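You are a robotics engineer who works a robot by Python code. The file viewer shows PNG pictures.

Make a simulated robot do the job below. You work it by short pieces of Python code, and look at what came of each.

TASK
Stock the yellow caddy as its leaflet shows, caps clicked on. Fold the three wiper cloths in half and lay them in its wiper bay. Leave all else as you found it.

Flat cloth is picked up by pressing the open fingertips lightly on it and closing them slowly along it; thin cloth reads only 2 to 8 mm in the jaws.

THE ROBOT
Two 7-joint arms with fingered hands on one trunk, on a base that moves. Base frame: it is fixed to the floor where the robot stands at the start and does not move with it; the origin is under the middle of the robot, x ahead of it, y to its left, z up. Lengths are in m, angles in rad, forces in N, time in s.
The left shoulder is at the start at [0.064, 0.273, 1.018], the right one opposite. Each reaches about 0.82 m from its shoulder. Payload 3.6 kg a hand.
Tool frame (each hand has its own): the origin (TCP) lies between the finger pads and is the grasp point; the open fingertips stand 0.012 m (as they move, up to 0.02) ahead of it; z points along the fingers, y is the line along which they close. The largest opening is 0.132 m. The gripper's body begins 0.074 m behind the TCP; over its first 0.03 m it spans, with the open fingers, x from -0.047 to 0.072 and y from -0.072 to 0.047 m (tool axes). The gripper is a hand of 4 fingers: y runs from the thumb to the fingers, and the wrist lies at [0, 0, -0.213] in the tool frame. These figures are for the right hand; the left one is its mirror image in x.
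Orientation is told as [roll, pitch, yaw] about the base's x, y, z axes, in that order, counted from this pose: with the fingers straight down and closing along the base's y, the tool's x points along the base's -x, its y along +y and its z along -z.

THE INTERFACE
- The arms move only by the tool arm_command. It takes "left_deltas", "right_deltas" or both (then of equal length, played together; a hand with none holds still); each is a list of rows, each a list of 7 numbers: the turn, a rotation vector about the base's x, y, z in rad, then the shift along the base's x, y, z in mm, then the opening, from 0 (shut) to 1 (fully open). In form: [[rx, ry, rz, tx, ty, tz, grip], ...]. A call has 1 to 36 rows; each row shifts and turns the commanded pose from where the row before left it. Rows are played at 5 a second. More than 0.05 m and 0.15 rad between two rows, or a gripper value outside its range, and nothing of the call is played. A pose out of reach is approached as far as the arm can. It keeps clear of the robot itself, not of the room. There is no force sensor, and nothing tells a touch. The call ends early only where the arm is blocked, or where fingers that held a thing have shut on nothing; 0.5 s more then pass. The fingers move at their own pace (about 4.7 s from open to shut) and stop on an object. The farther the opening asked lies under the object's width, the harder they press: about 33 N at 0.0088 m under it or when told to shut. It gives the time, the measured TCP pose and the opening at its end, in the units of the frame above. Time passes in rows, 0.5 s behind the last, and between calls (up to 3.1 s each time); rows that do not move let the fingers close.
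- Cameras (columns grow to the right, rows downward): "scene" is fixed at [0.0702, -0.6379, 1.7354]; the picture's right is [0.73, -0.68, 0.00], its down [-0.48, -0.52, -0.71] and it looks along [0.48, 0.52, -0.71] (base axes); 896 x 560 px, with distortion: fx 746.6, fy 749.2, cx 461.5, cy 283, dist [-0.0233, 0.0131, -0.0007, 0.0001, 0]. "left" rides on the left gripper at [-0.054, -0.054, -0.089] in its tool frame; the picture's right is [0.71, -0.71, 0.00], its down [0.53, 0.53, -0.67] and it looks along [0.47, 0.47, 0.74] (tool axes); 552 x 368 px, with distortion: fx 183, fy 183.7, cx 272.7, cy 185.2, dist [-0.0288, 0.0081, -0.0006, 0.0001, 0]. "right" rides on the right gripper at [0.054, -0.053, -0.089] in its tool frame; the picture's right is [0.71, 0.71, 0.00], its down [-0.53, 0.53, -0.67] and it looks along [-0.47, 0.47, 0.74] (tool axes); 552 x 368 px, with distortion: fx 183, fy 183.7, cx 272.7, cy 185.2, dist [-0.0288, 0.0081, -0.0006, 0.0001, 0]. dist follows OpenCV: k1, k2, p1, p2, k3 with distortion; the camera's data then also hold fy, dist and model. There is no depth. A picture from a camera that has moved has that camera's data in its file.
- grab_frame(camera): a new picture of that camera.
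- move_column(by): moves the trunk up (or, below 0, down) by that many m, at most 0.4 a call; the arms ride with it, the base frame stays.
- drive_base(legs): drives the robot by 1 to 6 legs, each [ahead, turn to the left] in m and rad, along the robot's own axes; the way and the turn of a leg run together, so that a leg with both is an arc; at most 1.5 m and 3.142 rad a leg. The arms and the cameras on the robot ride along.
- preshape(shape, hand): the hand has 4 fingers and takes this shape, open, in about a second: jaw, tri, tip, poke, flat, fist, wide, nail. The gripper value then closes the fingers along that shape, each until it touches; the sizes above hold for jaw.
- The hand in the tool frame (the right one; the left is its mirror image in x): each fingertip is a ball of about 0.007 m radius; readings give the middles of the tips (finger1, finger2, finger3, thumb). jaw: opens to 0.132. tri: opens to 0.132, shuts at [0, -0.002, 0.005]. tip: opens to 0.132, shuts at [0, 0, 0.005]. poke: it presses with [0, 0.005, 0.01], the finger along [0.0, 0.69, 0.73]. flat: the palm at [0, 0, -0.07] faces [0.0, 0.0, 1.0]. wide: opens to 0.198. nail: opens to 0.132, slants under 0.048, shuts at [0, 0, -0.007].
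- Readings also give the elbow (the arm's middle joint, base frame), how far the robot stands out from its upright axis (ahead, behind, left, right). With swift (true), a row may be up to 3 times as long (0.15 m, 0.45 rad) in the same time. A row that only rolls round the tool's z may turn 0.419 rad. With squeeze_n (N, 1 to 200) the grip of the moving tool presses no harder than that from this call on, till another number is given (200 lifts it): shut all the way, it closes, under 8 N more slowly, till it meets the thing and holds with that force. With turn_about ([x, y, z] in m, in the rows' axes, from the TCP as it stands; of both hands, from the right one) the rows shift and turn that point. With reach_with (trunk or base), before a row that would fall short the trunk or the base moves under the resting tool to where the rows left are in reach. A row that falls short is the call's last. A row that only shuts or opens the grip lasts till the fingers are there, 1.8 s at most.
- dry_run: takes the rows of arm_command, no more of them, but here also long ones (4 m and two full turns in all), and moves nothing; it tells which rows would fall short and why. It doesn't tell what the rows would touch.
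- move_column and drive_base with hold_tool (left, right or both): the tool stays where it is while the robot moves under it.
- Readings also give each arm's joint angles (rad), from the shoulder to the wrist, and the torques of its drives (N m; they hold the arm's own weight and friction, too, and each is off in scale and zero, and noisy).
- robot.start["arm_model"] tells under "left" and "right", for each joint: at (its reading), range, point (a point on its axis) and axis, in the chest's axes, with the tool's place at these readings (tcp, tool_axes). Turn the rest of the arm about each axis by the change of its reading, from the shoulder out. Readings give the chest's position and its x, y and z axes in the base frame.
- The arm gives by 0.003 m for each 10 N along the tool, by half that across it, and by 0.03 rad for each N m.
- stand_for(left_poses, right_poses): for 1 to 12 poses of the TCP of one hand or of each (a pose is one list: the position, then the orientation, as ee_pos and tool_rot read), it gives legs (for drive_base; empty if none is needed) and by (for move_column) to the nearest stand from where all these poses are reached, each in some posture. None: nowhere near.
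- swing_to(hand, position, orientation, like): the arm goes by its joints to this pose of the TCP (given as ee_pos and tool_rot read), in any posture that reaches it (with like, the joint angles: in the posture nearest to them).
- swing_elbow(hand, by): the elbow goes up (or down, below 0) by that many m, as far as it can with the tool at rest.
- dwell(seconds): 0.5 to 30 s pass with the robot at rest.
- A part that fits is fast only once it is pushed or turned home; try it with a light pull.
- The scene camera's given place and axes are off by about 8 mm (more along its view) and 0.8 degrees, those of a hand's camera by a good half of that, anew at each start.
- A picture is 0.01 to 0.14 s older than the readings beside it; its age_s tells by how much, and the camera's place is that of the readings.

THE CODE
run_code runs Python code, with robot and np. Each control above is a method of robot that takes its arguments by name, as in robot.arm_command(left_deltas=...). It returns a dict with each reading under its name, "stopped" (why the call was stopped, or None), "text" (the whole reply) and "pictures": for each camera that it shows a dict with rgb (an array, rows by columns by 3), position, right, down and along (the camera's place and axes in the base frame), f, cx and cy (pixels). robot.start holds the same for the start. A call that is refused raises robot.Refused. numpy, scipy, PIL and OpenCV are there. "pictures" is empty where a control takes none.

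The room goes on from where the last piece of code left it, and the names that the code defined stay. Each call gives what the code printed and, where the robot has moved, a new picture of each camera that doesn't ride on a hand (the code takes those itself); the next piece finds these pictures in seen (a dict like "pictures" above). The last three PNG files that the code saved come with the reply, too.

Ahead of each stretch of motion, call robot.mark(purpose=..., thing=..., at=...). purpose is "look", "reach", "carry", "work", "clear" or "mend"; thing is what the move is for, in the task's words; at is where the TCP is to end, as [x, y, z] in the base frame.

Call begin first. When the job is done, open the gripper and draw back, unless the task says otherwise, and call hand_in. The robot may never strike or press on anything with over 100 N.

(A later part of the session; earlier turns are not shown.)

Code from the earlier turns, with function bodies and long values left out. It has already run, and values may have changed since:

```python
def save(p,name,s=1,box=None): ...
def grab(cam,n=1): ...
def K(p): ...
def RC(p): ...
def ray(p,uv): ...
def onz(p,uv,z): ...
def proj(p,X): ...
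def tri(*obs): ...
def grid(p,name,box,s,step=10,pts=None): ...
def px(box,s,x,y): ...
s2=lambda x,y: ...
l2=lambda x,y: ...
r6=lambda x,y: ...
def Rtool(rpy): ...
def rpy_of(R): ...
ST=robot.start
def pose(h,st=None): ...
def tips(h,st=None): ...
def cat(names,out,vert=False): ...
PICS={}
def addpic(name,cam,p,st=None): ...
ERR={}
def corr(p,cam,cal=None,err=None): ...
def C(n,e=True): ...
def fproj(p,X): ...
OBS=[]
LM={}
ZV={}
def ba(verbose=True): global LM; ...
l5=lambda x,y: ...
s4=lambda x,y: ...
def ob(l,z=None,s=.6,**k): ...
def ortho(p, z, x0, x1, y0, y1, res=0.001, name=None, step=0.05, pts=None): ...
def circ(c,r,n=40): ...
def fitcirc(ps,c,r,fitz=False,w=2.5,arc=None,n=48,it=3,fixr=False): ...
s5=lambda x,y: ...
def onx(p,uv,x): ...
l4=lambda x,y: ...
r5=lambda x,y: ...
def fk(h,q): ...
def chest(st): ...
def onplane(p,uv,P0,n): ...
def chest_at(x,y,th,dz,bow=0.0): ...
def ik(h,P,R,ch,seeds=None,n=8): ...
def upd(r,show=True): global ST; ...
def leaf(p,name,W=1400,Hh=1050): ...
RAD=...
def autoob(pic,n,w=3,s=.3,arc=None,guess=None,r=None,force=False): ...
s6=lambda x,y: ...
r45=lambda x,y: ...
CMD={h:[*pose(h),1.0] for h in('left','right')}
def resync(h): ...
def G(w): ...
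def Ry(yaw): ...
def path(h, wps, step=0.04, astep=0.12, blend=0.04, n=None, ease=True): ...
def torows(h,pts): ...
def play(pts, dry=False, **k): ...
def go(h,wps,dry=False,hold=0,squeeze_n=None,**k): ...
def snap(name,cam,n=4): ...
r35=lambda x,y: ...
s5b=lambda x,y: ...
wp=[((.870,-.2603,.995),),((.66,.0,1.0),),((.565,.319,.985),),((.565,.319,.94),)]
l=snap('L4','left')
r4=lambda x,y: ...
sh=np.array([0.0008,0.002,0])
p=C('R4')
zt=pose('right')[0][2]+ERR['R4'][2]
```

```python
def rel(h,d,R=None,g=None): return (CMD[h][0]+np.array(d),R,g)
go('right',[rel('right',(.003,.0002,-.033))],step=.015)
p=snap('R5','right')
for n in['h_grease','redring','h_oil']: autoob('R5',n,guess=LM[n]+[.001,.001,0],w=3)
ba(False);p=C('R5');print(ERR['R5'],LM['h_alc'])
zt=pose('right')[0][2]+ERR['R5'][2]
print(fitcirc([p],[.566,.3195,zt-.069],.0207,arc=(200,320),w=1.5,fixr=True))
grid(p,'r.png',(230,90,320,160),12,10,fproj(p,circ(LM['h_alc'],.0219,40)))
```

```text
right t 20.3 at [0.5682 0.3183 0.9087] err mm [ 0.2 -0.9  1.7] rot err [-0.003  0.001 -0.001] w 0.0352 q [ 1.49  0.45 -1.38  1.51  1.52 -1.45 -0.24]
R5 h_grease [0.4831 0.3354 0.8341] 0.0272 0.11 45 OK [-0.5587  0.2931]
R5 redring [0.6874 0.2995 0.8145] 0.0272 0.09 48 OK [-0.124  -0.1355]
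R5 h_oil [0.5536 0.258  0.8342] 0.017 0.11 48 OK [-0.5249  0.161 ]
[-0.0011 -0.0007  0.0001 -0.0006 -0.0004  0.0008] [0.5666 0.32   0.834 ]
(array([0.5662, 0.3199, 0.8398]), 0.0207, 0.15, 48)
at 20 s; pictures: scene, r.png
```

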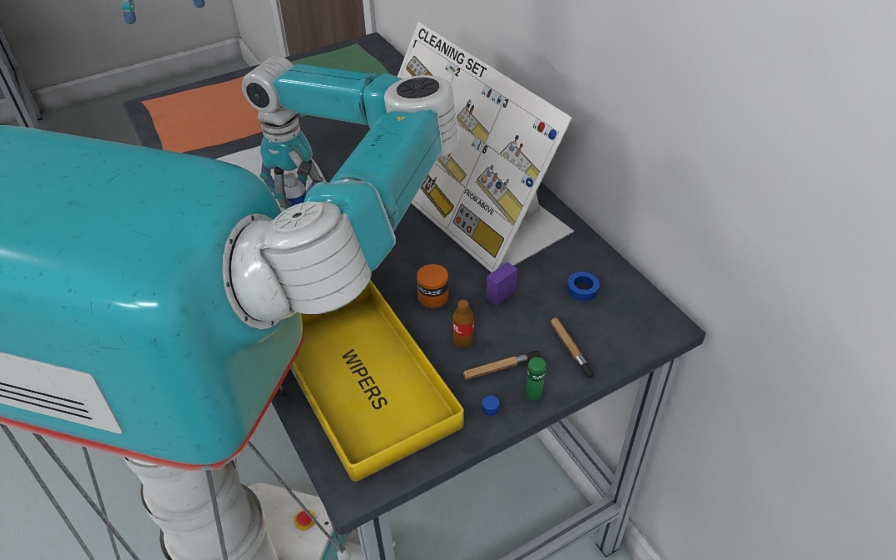

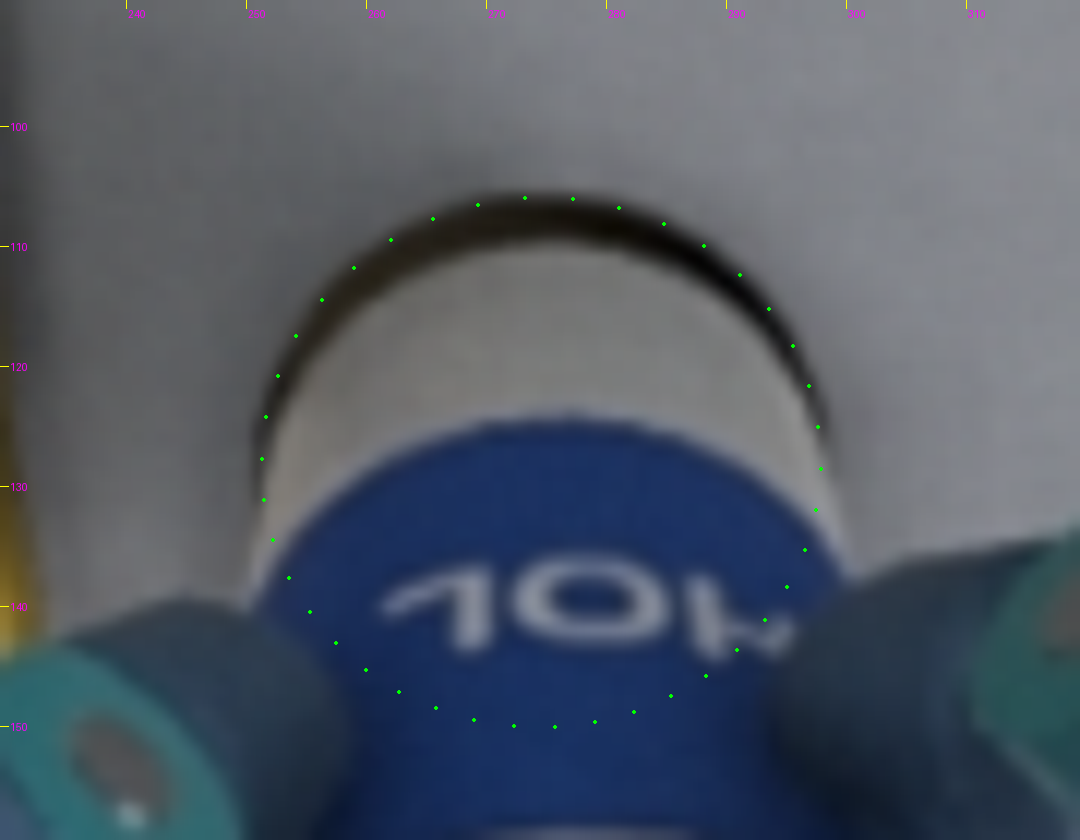

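```python
print(ST['right_joint torques'])
go('right',[rel('right',(.0005,0,-.035))],step=.01)
print(ST['right_joint torques'],ST['right_fingertips'])
p=snap('R6','right');save(p,'r.png',4,(130,40,420,280))
```

```text
[15.12, 3.73, 6.25, -0.08, 0.12, -0.03, -0.02]
right t 21.8 at [0.5689 0.3187 0.8755] err mm [ 0.4 -0.5  3.5] rot err [-0.002 -0.001 -0.001] w 0.0349 q [ 1.44  0.42 -1.41  1.48  1.47 -1.41 -0.24]
[13.52, 3.83, 5.63, 0.58, 0.27, -0.03, 0.02] [[0.0246, 0.0002, 0.0052], [0.0004, 0.0256, 0.0048], [-0.0245, -0.0001, 0.0053], [0.0002, -0.0225, 0.0045]]
at 22 s; pictures: scene, r.png
```

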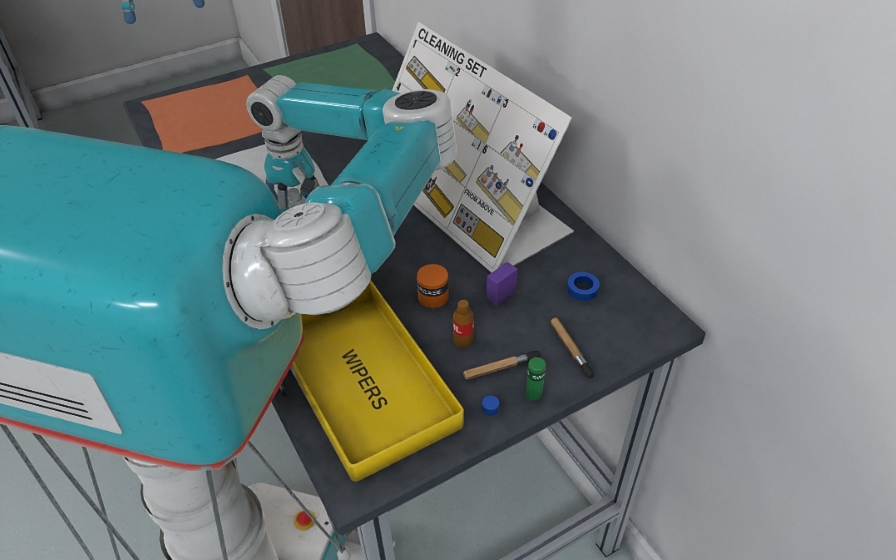

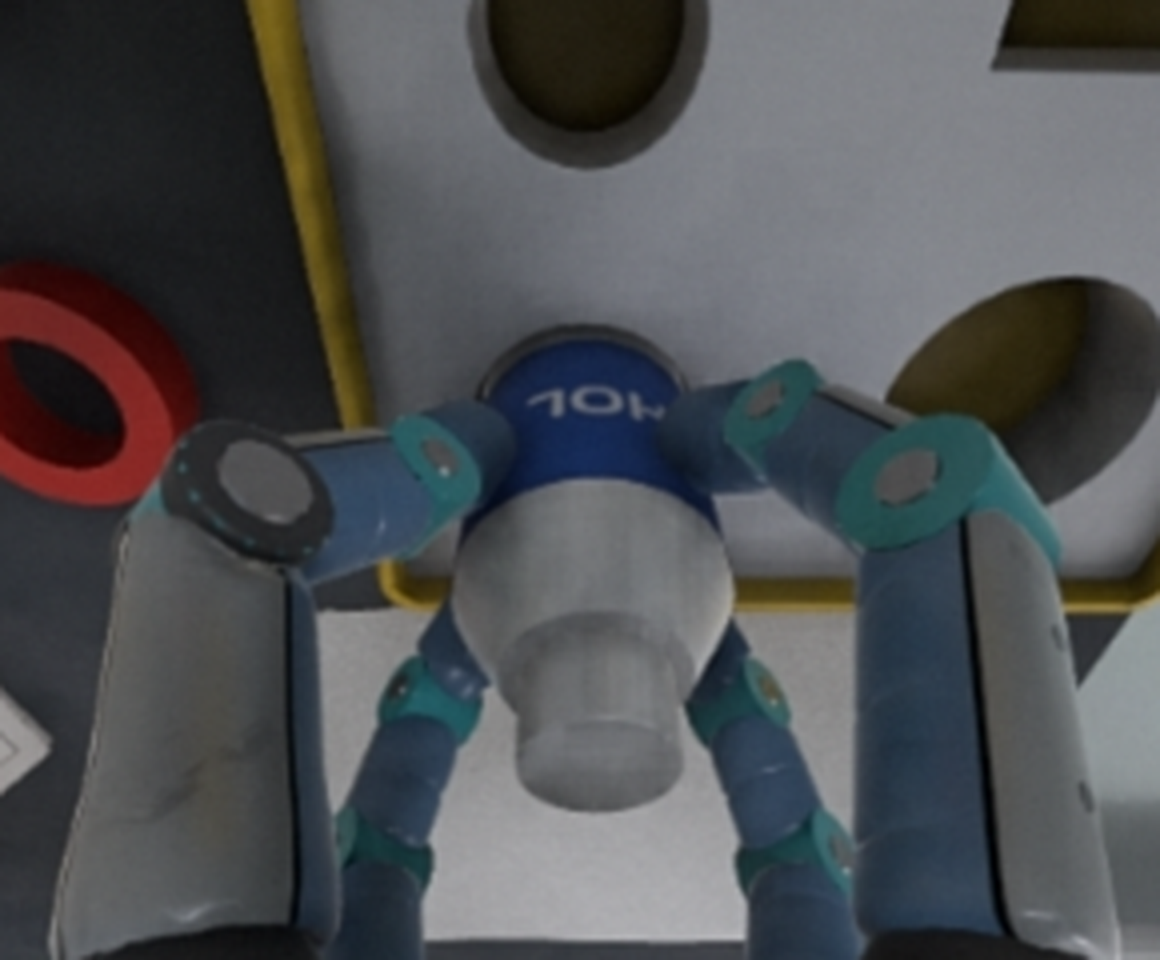

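```python
robot.mark(purpose='clear',thing='alcohol bottle',at=[.5685,.319,.95])
go('right',[(None,None,G(.054))],n=1)
go('right',[rel('right',(0,0,.075))],step=.03)
p=snap('R7','right')
robot.mark(purpose='reach',thing='oil bottle',at=[.616,-.061,.92])
go('right',[((.585,.20,.965),),((.616,-.061,.965),None,G(.056)),((.616,-.061,.92),)],blend=.05)
p=snap('R8','right')
grid(C('R7'),'l.png',(130,0,450,280),3,20,fproj(C('R7'),circ([.5666,.32,.911],.0106,16)))
grid(p,'r.png',(100,0,450,280),3.5,20,fproj(p,np.concatenate([circ(LM['oil'],.0083,12),circ(LM['grease'],.0262,16)])))
```

```text
right t 23.0 at [0.5689 0.3183 0.8738] err mm [ 0.4 -0.9  1.8] rot err [-0.003  0.001 -0.001] w 0.0528 q [ 1.44  0.42 -1.41  1.48  1.47 -1.41 -0.24]
right t 24.2 at [0.5681 0.3184 0.9495] err mm [-0.4 -0.8  2.5] rot err [ 0.     0.    -0.001] w 0.0528 q [ 1.55  0.48 -1.33  1.53  1.58 -1.51 -0.23]
right t 27.2 at [ 0.6158 -0.0622  0.9222] err mm [-0.2 -1.2  2.2] rot err [-0.002 -0.001  0.004] w 0.0544 q [ 1.09  1.74 -1.3   2.43  1.53 -1.22 -0.64]
at 27 s; pictures: scene, l.png, r.png
```

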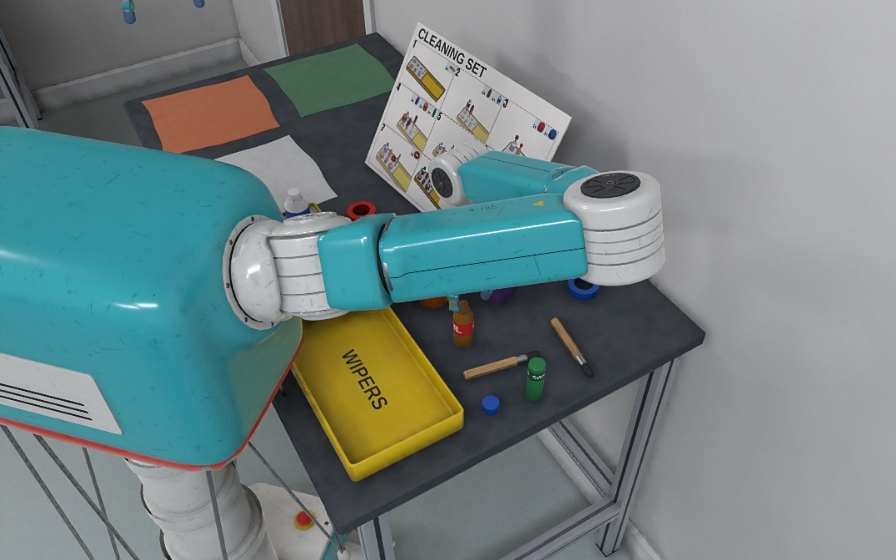

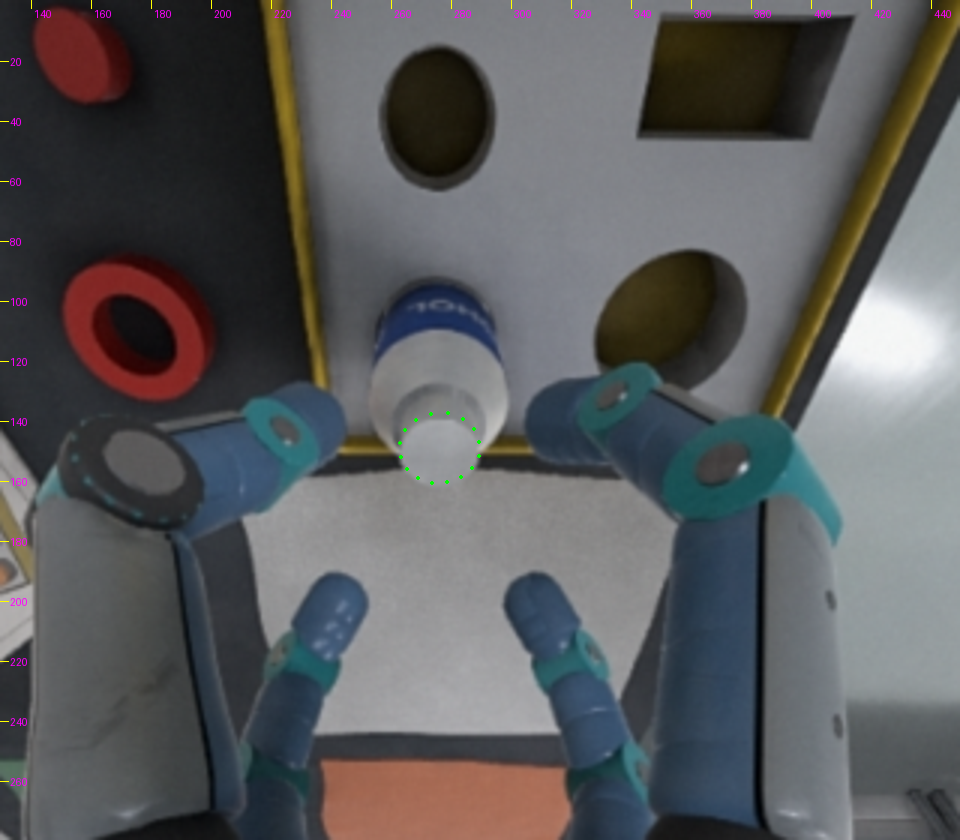

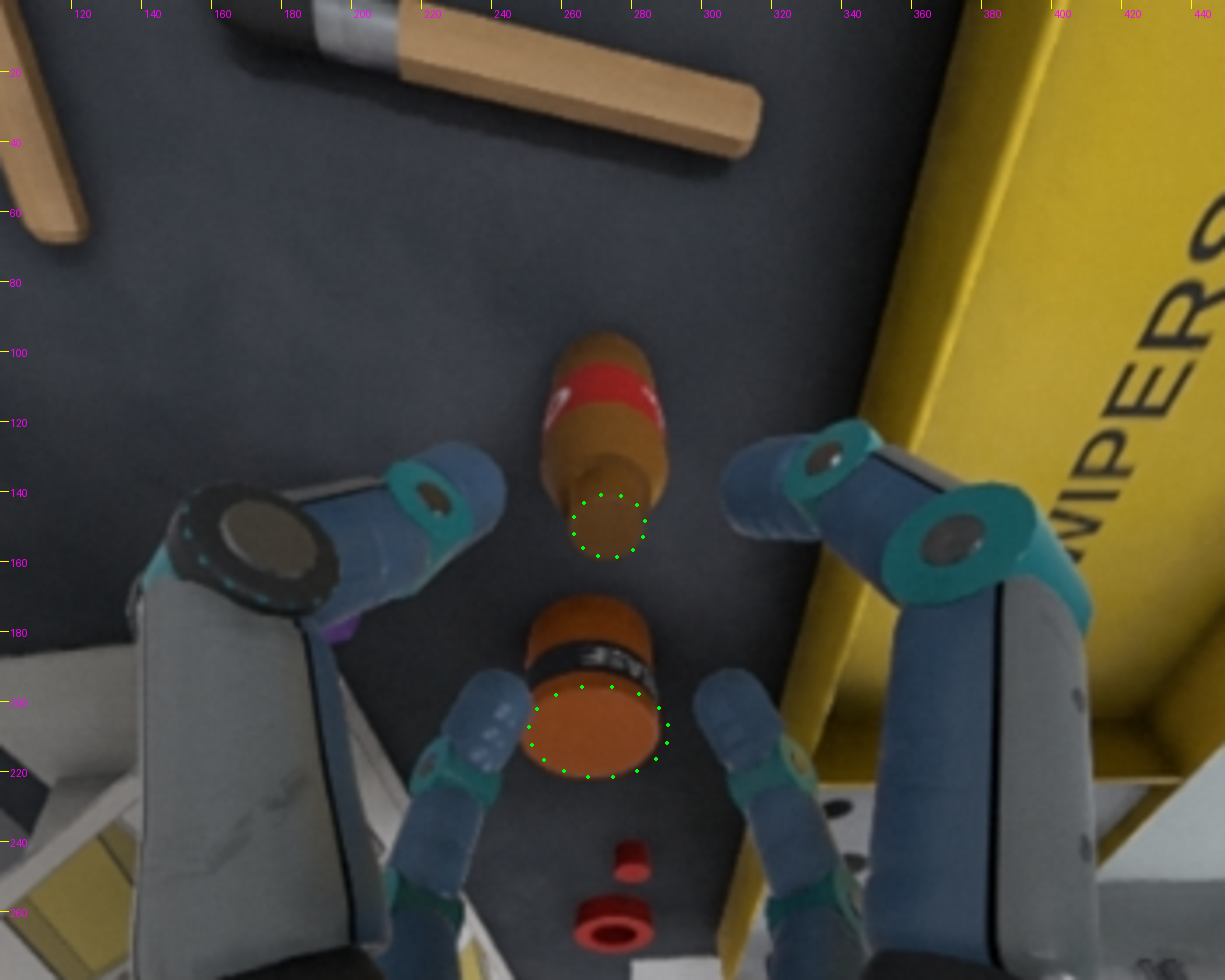

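```python
p=C('R8')
a=fitcirc([p],LM['oil'],.0083,arc=(0,160),w=3,fixr=True);print(a,fitcirc([p],[.616,-.06,.8],.0157,arc=(200,320),w=3))
LM['grease']=np.array([.645,.044,.852])
autoob('R8','grease',arc=(20,200));autoob('R1','grease');autoob('S0','grease',arc=(-30,130),w=2)
autoob('R8','oil',arc=(0,160))
ba(False);print(LM['grease'],LM['oil'],ERR['R8'],ZV)
t=LM['oil']-ERR['R8'][:3]+np.array([.0002,.001,0])
robot.mark(purpose='reach',thing='oil bottle',at=[t[0],t[1],.851])
go('right',[((t[0],t[1],.895),None,G(.05)),((t[0],t[1],.851),None,G(.044))],step=.025)
go('right',[(None,None,0)],n=1,squeeze_n=15)
zpick=pose('right')[0][2];print(ST['right_fingertips'])
p=snap('R9','right');save(p,'r.png',4,(130,60,420,300))
```

```text
(array([ 0.6175, -0.0593,  0.8825]), 0.0083, 0.1, 48) (array([ 0.6177, -0.0625,  0.8   ]), np.float64(0.0158), 0.09, 48)
R8 grease [0.6467 0.0454 0.852 ] 0.0262 0.19 48 OK [-1.0501  0.8421]
R1 grease [0.6431 0.0448 0.852 ] 0.026 0.11 48 OK [1.1917 0.2604]
S0 grease [0.6439 0.0444 0.852 ] 0.0262 0.1 48 OK [-0.6343  0.1809]
R8 oil [ 0.6175 -0.0593  0.8825] 0.0083 0.1 48 OK [-0.9762  0.703 ]
[0.6441 0.0446 0.8522] [ 0.6154 -0.061   0.8847] [-0.0016 -0.0002 -0.0004 -0.0002  0.0012  0.0021] {'ins': np.float64(0.8340773057544022), 'rim': np.float64(0.8408497779628449), 'tab': np.float64(0.8003888946242051), 'pu': np.float64(0.8448629093306137)}
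right t 28.6 at [ 0.6174 -0.0605  0.8534] err mm [ 0.3 -0.7  2.4] rot err [-0.001 -0.003  0.004] w 0.0438 q [ 0.98  1.62 -1.41  2.36  1.31 -1.12 -0.57]
right t 30.1 at [ 0.617  -0.0606  0.8529] err mm [-0.1 -0.8  1.9] rot err [-0.003 -0.002  0.004] w 0.0278 q [ 0.98  1.62 -1.41  2.36  1.31 -1.12 -0.56]
[[0.0201, -0.0003, 0.0039], [0.0006, 0.0188, 0.0045], [-0.0192, -0.0006, 0.0042], [0.0, -0.0191, 0.0043]]
at 30 s; pictures: scene, r.png
```

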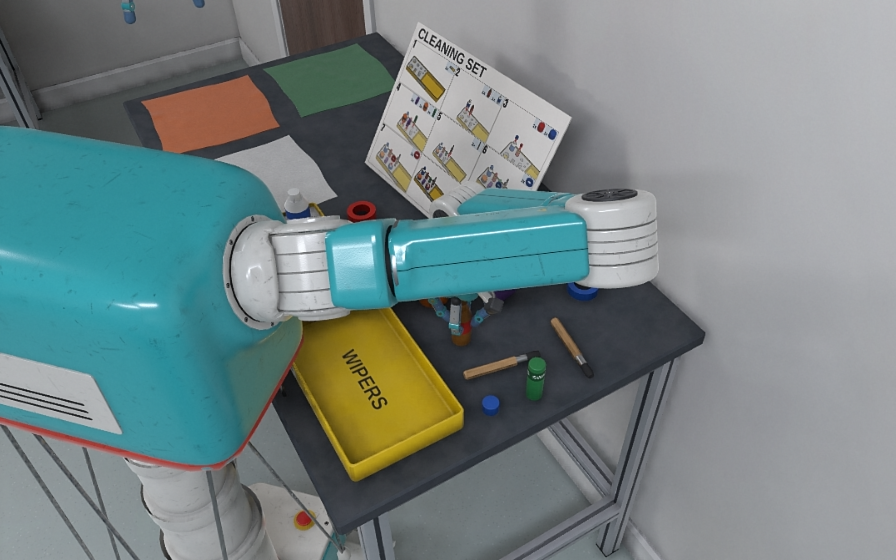

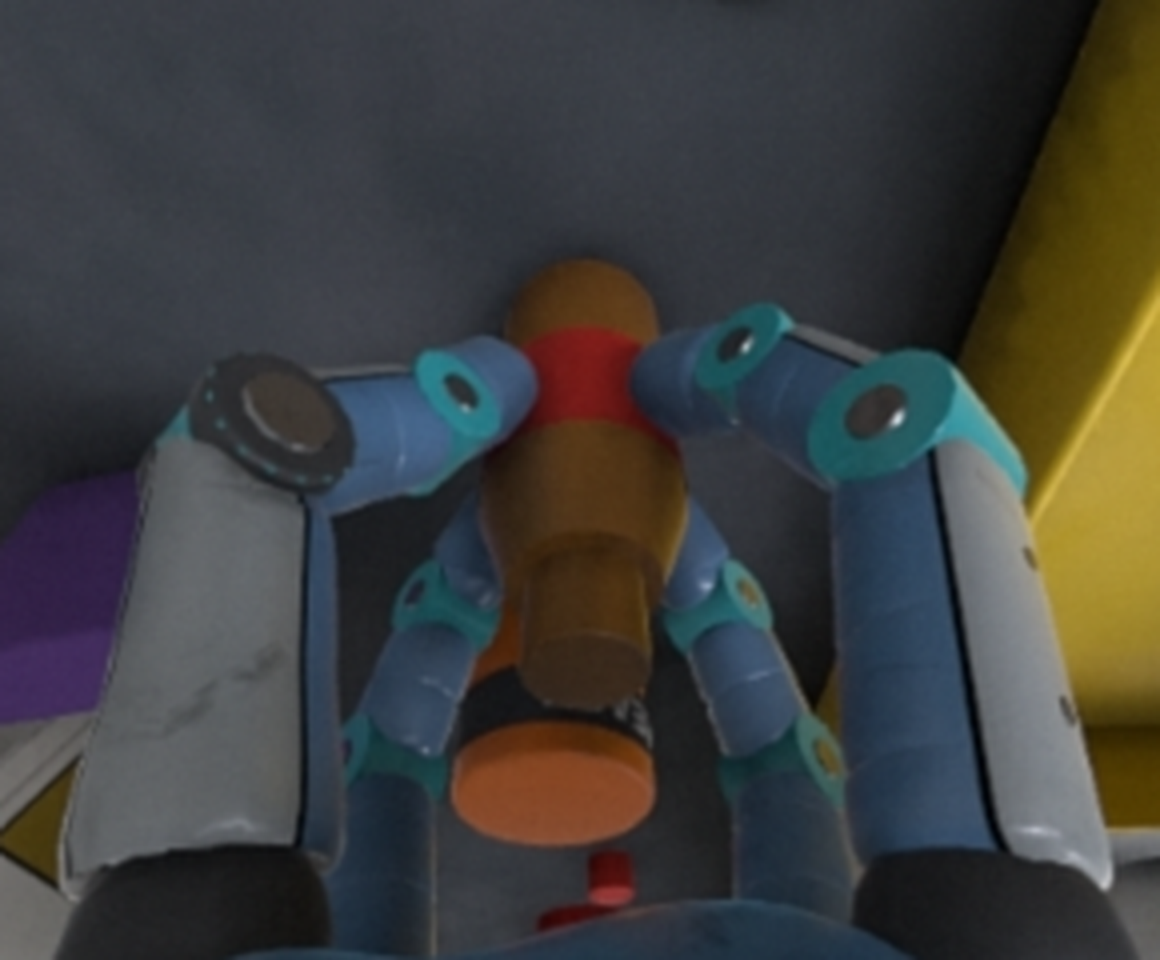

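```python
def inhand(pic,dz,r,arc=(200,320),w=2.5,fixr=False,g=(0,0)):
    p=C(pic,False);t=pose('right',PICS[pic]['st'])[0]
    c,rr,e,k=fitcirc([p],t+[g[0],g[1],dz],r,arc=arc,w=w,fixr=fixr);print('inhand',dz,((c-t)*1000).round(1),rr,e,k);return c-t
off=inhand('R9',-.053,.0157);inhand('R9',.031,.0083,arc=(0,160))
def aim(hole,off,z): return np.array([LM[hole][0]+.0011-.0003-off[0],LM[hole][1]+.0007+.0008-off[1],z])
t=aim('h_oil',off,.897)
robot.mark(purpose='carry',thing='oil bottle',at=[t[0],t[1],.858])
go('right',[rel('right',(0,0,.095)),((t[0],t[1],.945),),(t,)],blend=.04)
def check(pic,holes,target,dz,r,arc=(200,320),box=(220,70,330,170),rt=None):
    p=snap(pic,'right')
    for n in holes: autoob(pic,n,guess=LM[n]+[.001,.001,0],w=3)
    ba(False);p=C(pic);tt=pose('right')[0]+ERR[pic][:3]
    c=fitcirc([p],tt+[off[0],off[1],dz],r,arc=arc,w=2,fixr=True)
    d=LM[target]-c[0];print('ERR',ERR[pic],'bottom',c,'hole',LM[target],'=> d mm',(d*1000).round(1))
    grid(p,'r.png',box,9,10,np.r_[fproj(p,circ(LM[target],RAD[target],24)),fproj(p,circ(c[0],r,60))]);return d
d=check('R10',['h_green','redcap','h_grease'],'h_oil',-.053,.0158)
save(C('R10'),'l.png',2)
```

```text
inhand -0.053 [  0.9   6.2 -53. ] 0.0186 0.22 45
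inhand 0.031 [ 1.  8. 31.] 0.0082 0.28 46
right t 33.0 at [0.5524 0.2524 0.8991] err mm [-0.4 -0.2  2.1] rot err [ 0.001 -0.002 -0.002] w 0.0278 q [ 1.41  0.62 -1.37  1.83  1.46 -1.45 -0.1 ]
R10 h_green [0.5415 0.2039 0.8341] 0.0135 0.11 48 OK [0.1574 0.7236]
R10 redcap [0.6594 0.2199 0.8142] 0.0107 0.15 48 OK [0.4629 0.4735]
R10 h_grease [0.4799 0.337  0.8341] 0.0299 0.42 32 rej [2.9786 0.3978]
ERR [-0.0007 -0.0011  0.0001 -0.0007  0.0003 -0.0003] bottom (array([0.5512, 0.2541, 0.8462]), 0.0158, 0.13, 48) hole [0.5531 0.2576 0.834 ] => d mm [  1.8   3.5 -12.2]
at 33 s; pictures: scene, r.png, l.png
```

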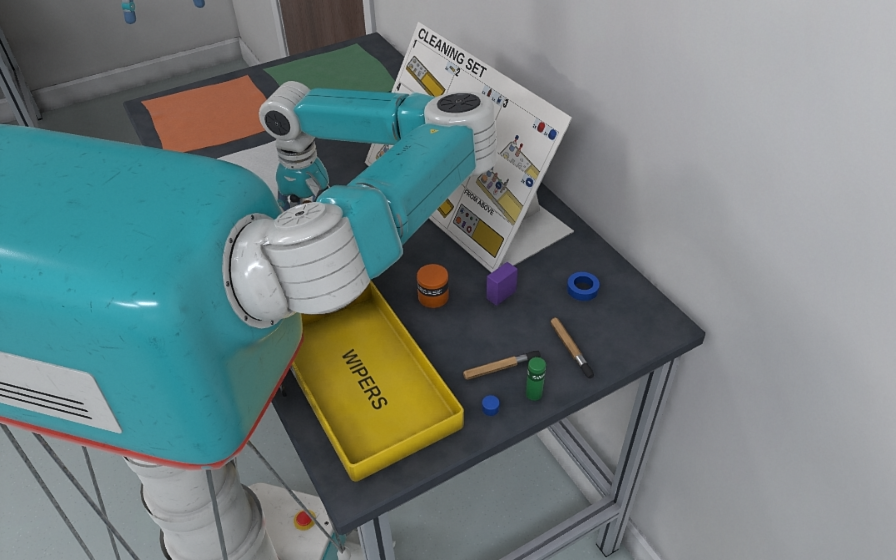

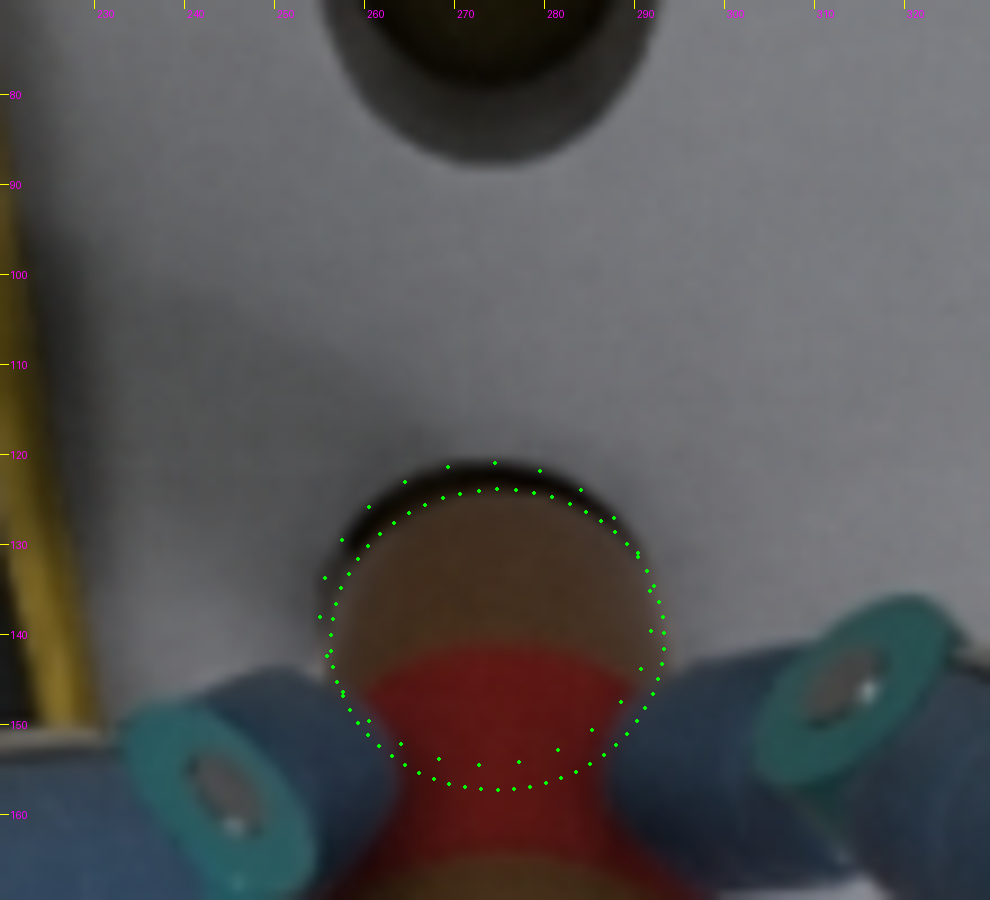

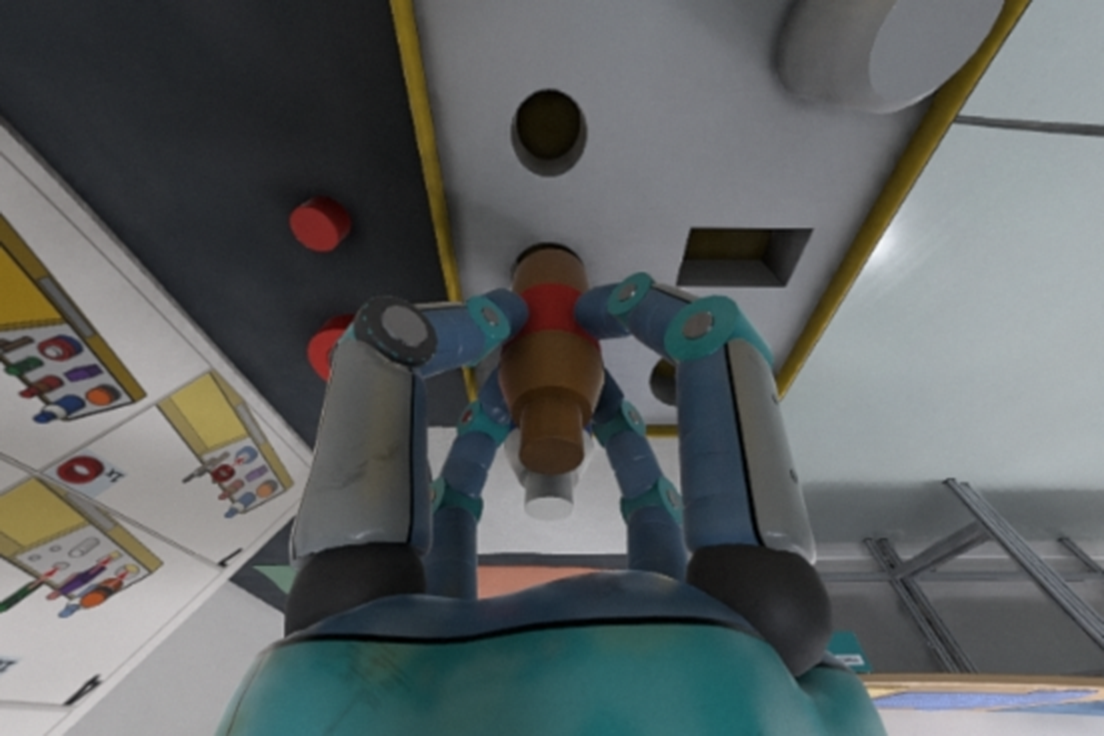

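```python
off=inhand('R10',-.053,.0158,fixr=True,g=(0,.003));inhand('R10',.0315,.0083,arc=(0,160),g=(0,.004));inhand('R10',.0315,.0083,arc=(0,160),g=(0,.004),fixr=True)
go('right',[rel('right',(d[0],d[1],-.008))],n=2)
d=check('R11',['h_green','redcap'],'h_oil',-.053,.0158)
```

```text
inhand -0.053 [ -1.5   2.  -53. ] 0.0158 0.64 48
inhand 0.0315 [ 0.8  6.6 31.5] 0.0085 0.12 48
inhand 0.0315 [ 0.9  6.8 31.5] 0.0083 0.12 48
right t 33.9 at [0.5541 0.2555 0.8913] err mm [-0.5 -0.7  2.3] rot err [ 0.004 -0.002 -0.002] w 0.0278 q [ 1.4   0.61 -1.38  1.81  1.44 -1.44 -0.11]
R11 h_green [0.5417 0.2036 0.834 ] 0.0135 0.1 48 OK [ 0.0572 -0.2562]
R11 redcap [0.6597 0.2195 0.8141] 0.0106 0.11 48 OK [-0.0647 -0.2446]
ERR [-0.0007 -0.0007  0.     -0.0003  0.0003  0.0003] bottom (array([0.5525, 0.2547, 0.8383]), 0.0158, 0.12, 48) hole [0.5532 0.2577 0.834 ] => d mm [ 0.7  3.  -4.3]
at 34 s; pictures: scene, r.png
```

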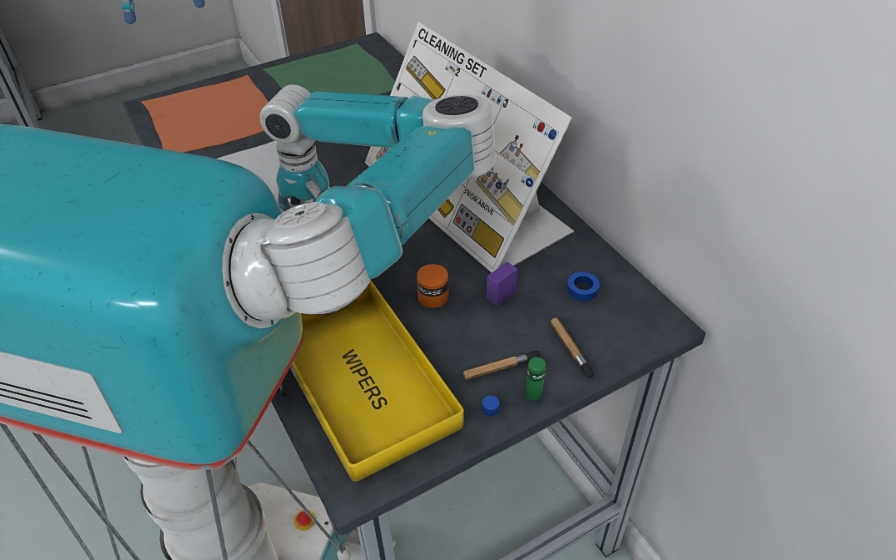

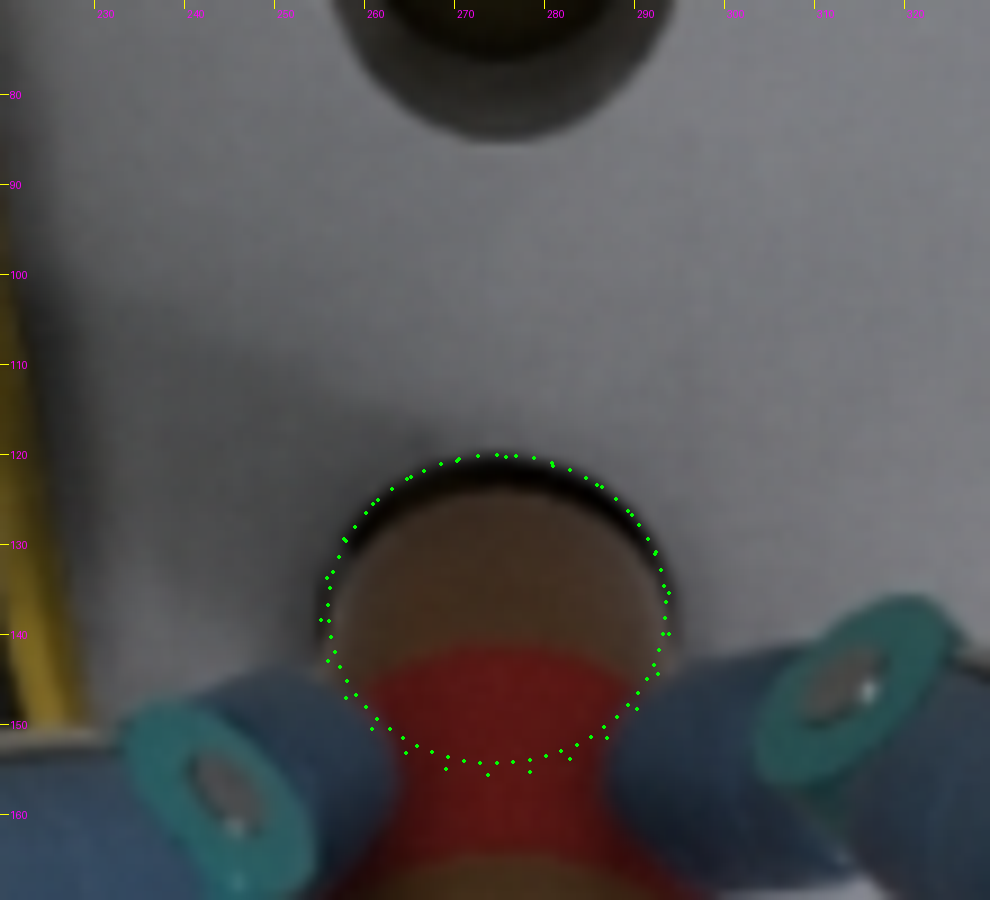

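```python
go('right',[rel('right',(0,-.0004,-.0315))],step=.01)
print(ST['right_joint torques'],ST['right_fingertips'])
p=snap('R12','right');save(p,'r.png',4,(130,40,420,280))
lf=C('R10');leaf(lf,'l.png')
```

```text
right t 35.4 at [0.5544 0.2556 0.8597] err mm [-0.2 -0.2  2.2] rot err [ 0.004 -0.002 -0.002] w 0.0278 q [ 1.35  0.58 -1.41  1.78  1.38 -1.4  -0.12]
[13.25, 3.22, 5.83, 0.66, 0.15, -0.09, 0.0] [[0.0201, -0.0003, 0.0039], [0.0002, 0.0195, 0.0055], [-0.0192, -0.0006, 0.0042], [0.0, -0.0191, 0.0043]]
at 35 s; pictures: scene, r.png, l.png
```

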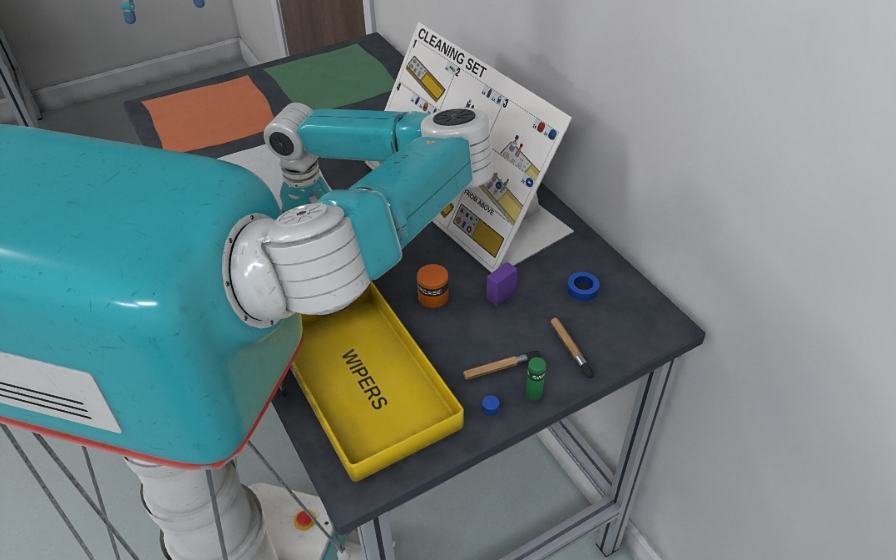

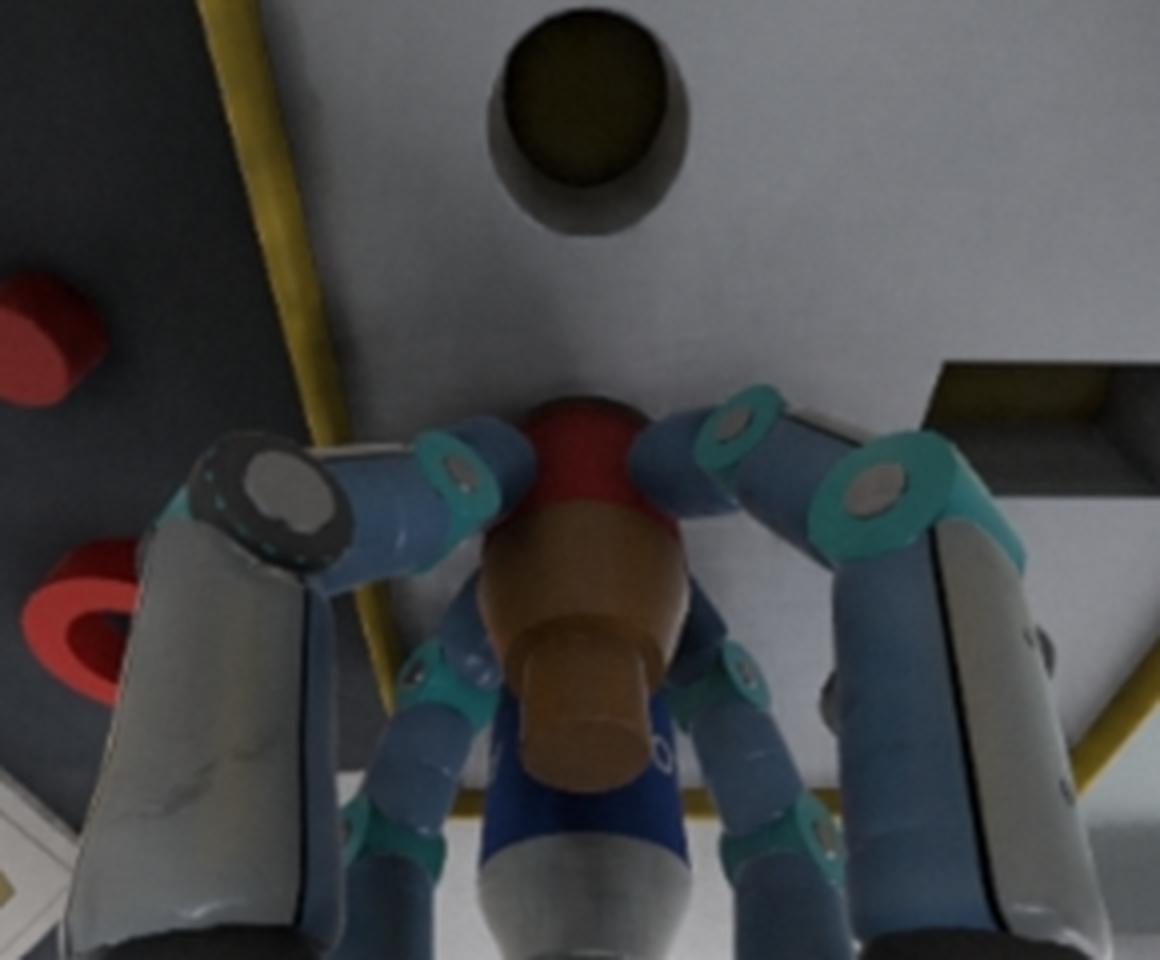

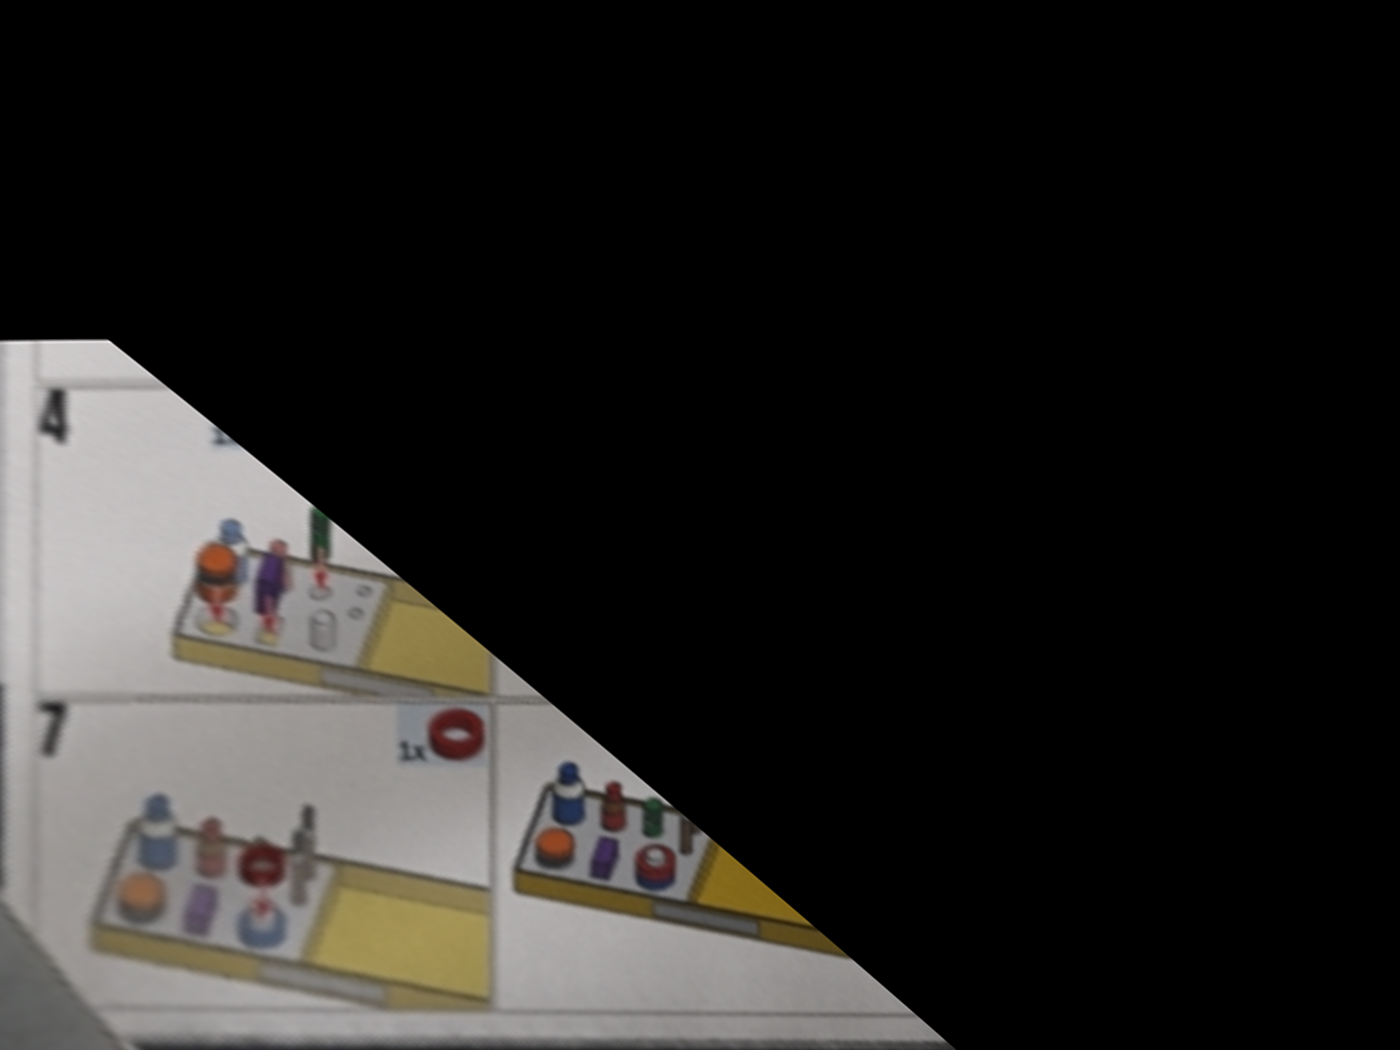

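```python
robot.mark(purpose='clear',thing='oil bottle',at=[.5545,.256,.925])
go('right',[(None,None,G(.044))],n=1)
go('right',[rel('right',(0,0,.068))],step=.03)
p=snap('R13','right')
robot.mark(purpose='reach',thing='red cap',at=[.6595,.2205,.813])
go('right',[((.6,.24,.93),),((.6595,.2205,.90),None,G(.04)),((.6595,.2205,.85),)],blend=.04)
p=snap('R14','right')
grid(C('R13'),'l.png',(180,40,380,260),4,20,fproj(C('R13'),np.r_[circ([.5532,.2577,.890],.0083,16),circ([.5666,.32,.911],.0106,16)]))
grid(p,'r.png',(170,60,380,240),5,20,fproj(p,np.concatenate([circ(LM['redcap'],.0106,16),circ(LM['redcap']*[1,1,0]+[0,0,.8],.0106,16)])))
leaf(p,'s.png')
```

```text
right t 36.5 at [0.5545 0.2554 0.8595] err mm [-0.1 -0.4  2. ] rot err [ 0.002 -0.003 -0.002] w 0.0438 q [ 1.35  0.58 -1.41  1.78  1.38 -1.4  -0.12]
right t 37.8 at [0.5542 0.2551 0.9278] err mm [-0.4 -0.7  2.3] rot err [ 0.004 -0.002 -0.002] w 0.0442 q [ 1.47  0.64 -1.34  1.83  1.52 -1.48 -0.1 ]
right t 39.3 at [0.6597 0.22   0.8518] err mm [ 0.2 -0.5  1.8] rot err [0. 0. 0.] w 0.039 q [ 1.3   0.74 -1.38  1.61  1.43 -1.37 -0.45]
at 39 s; pictures: scene, l.png, r.png, s.png
```

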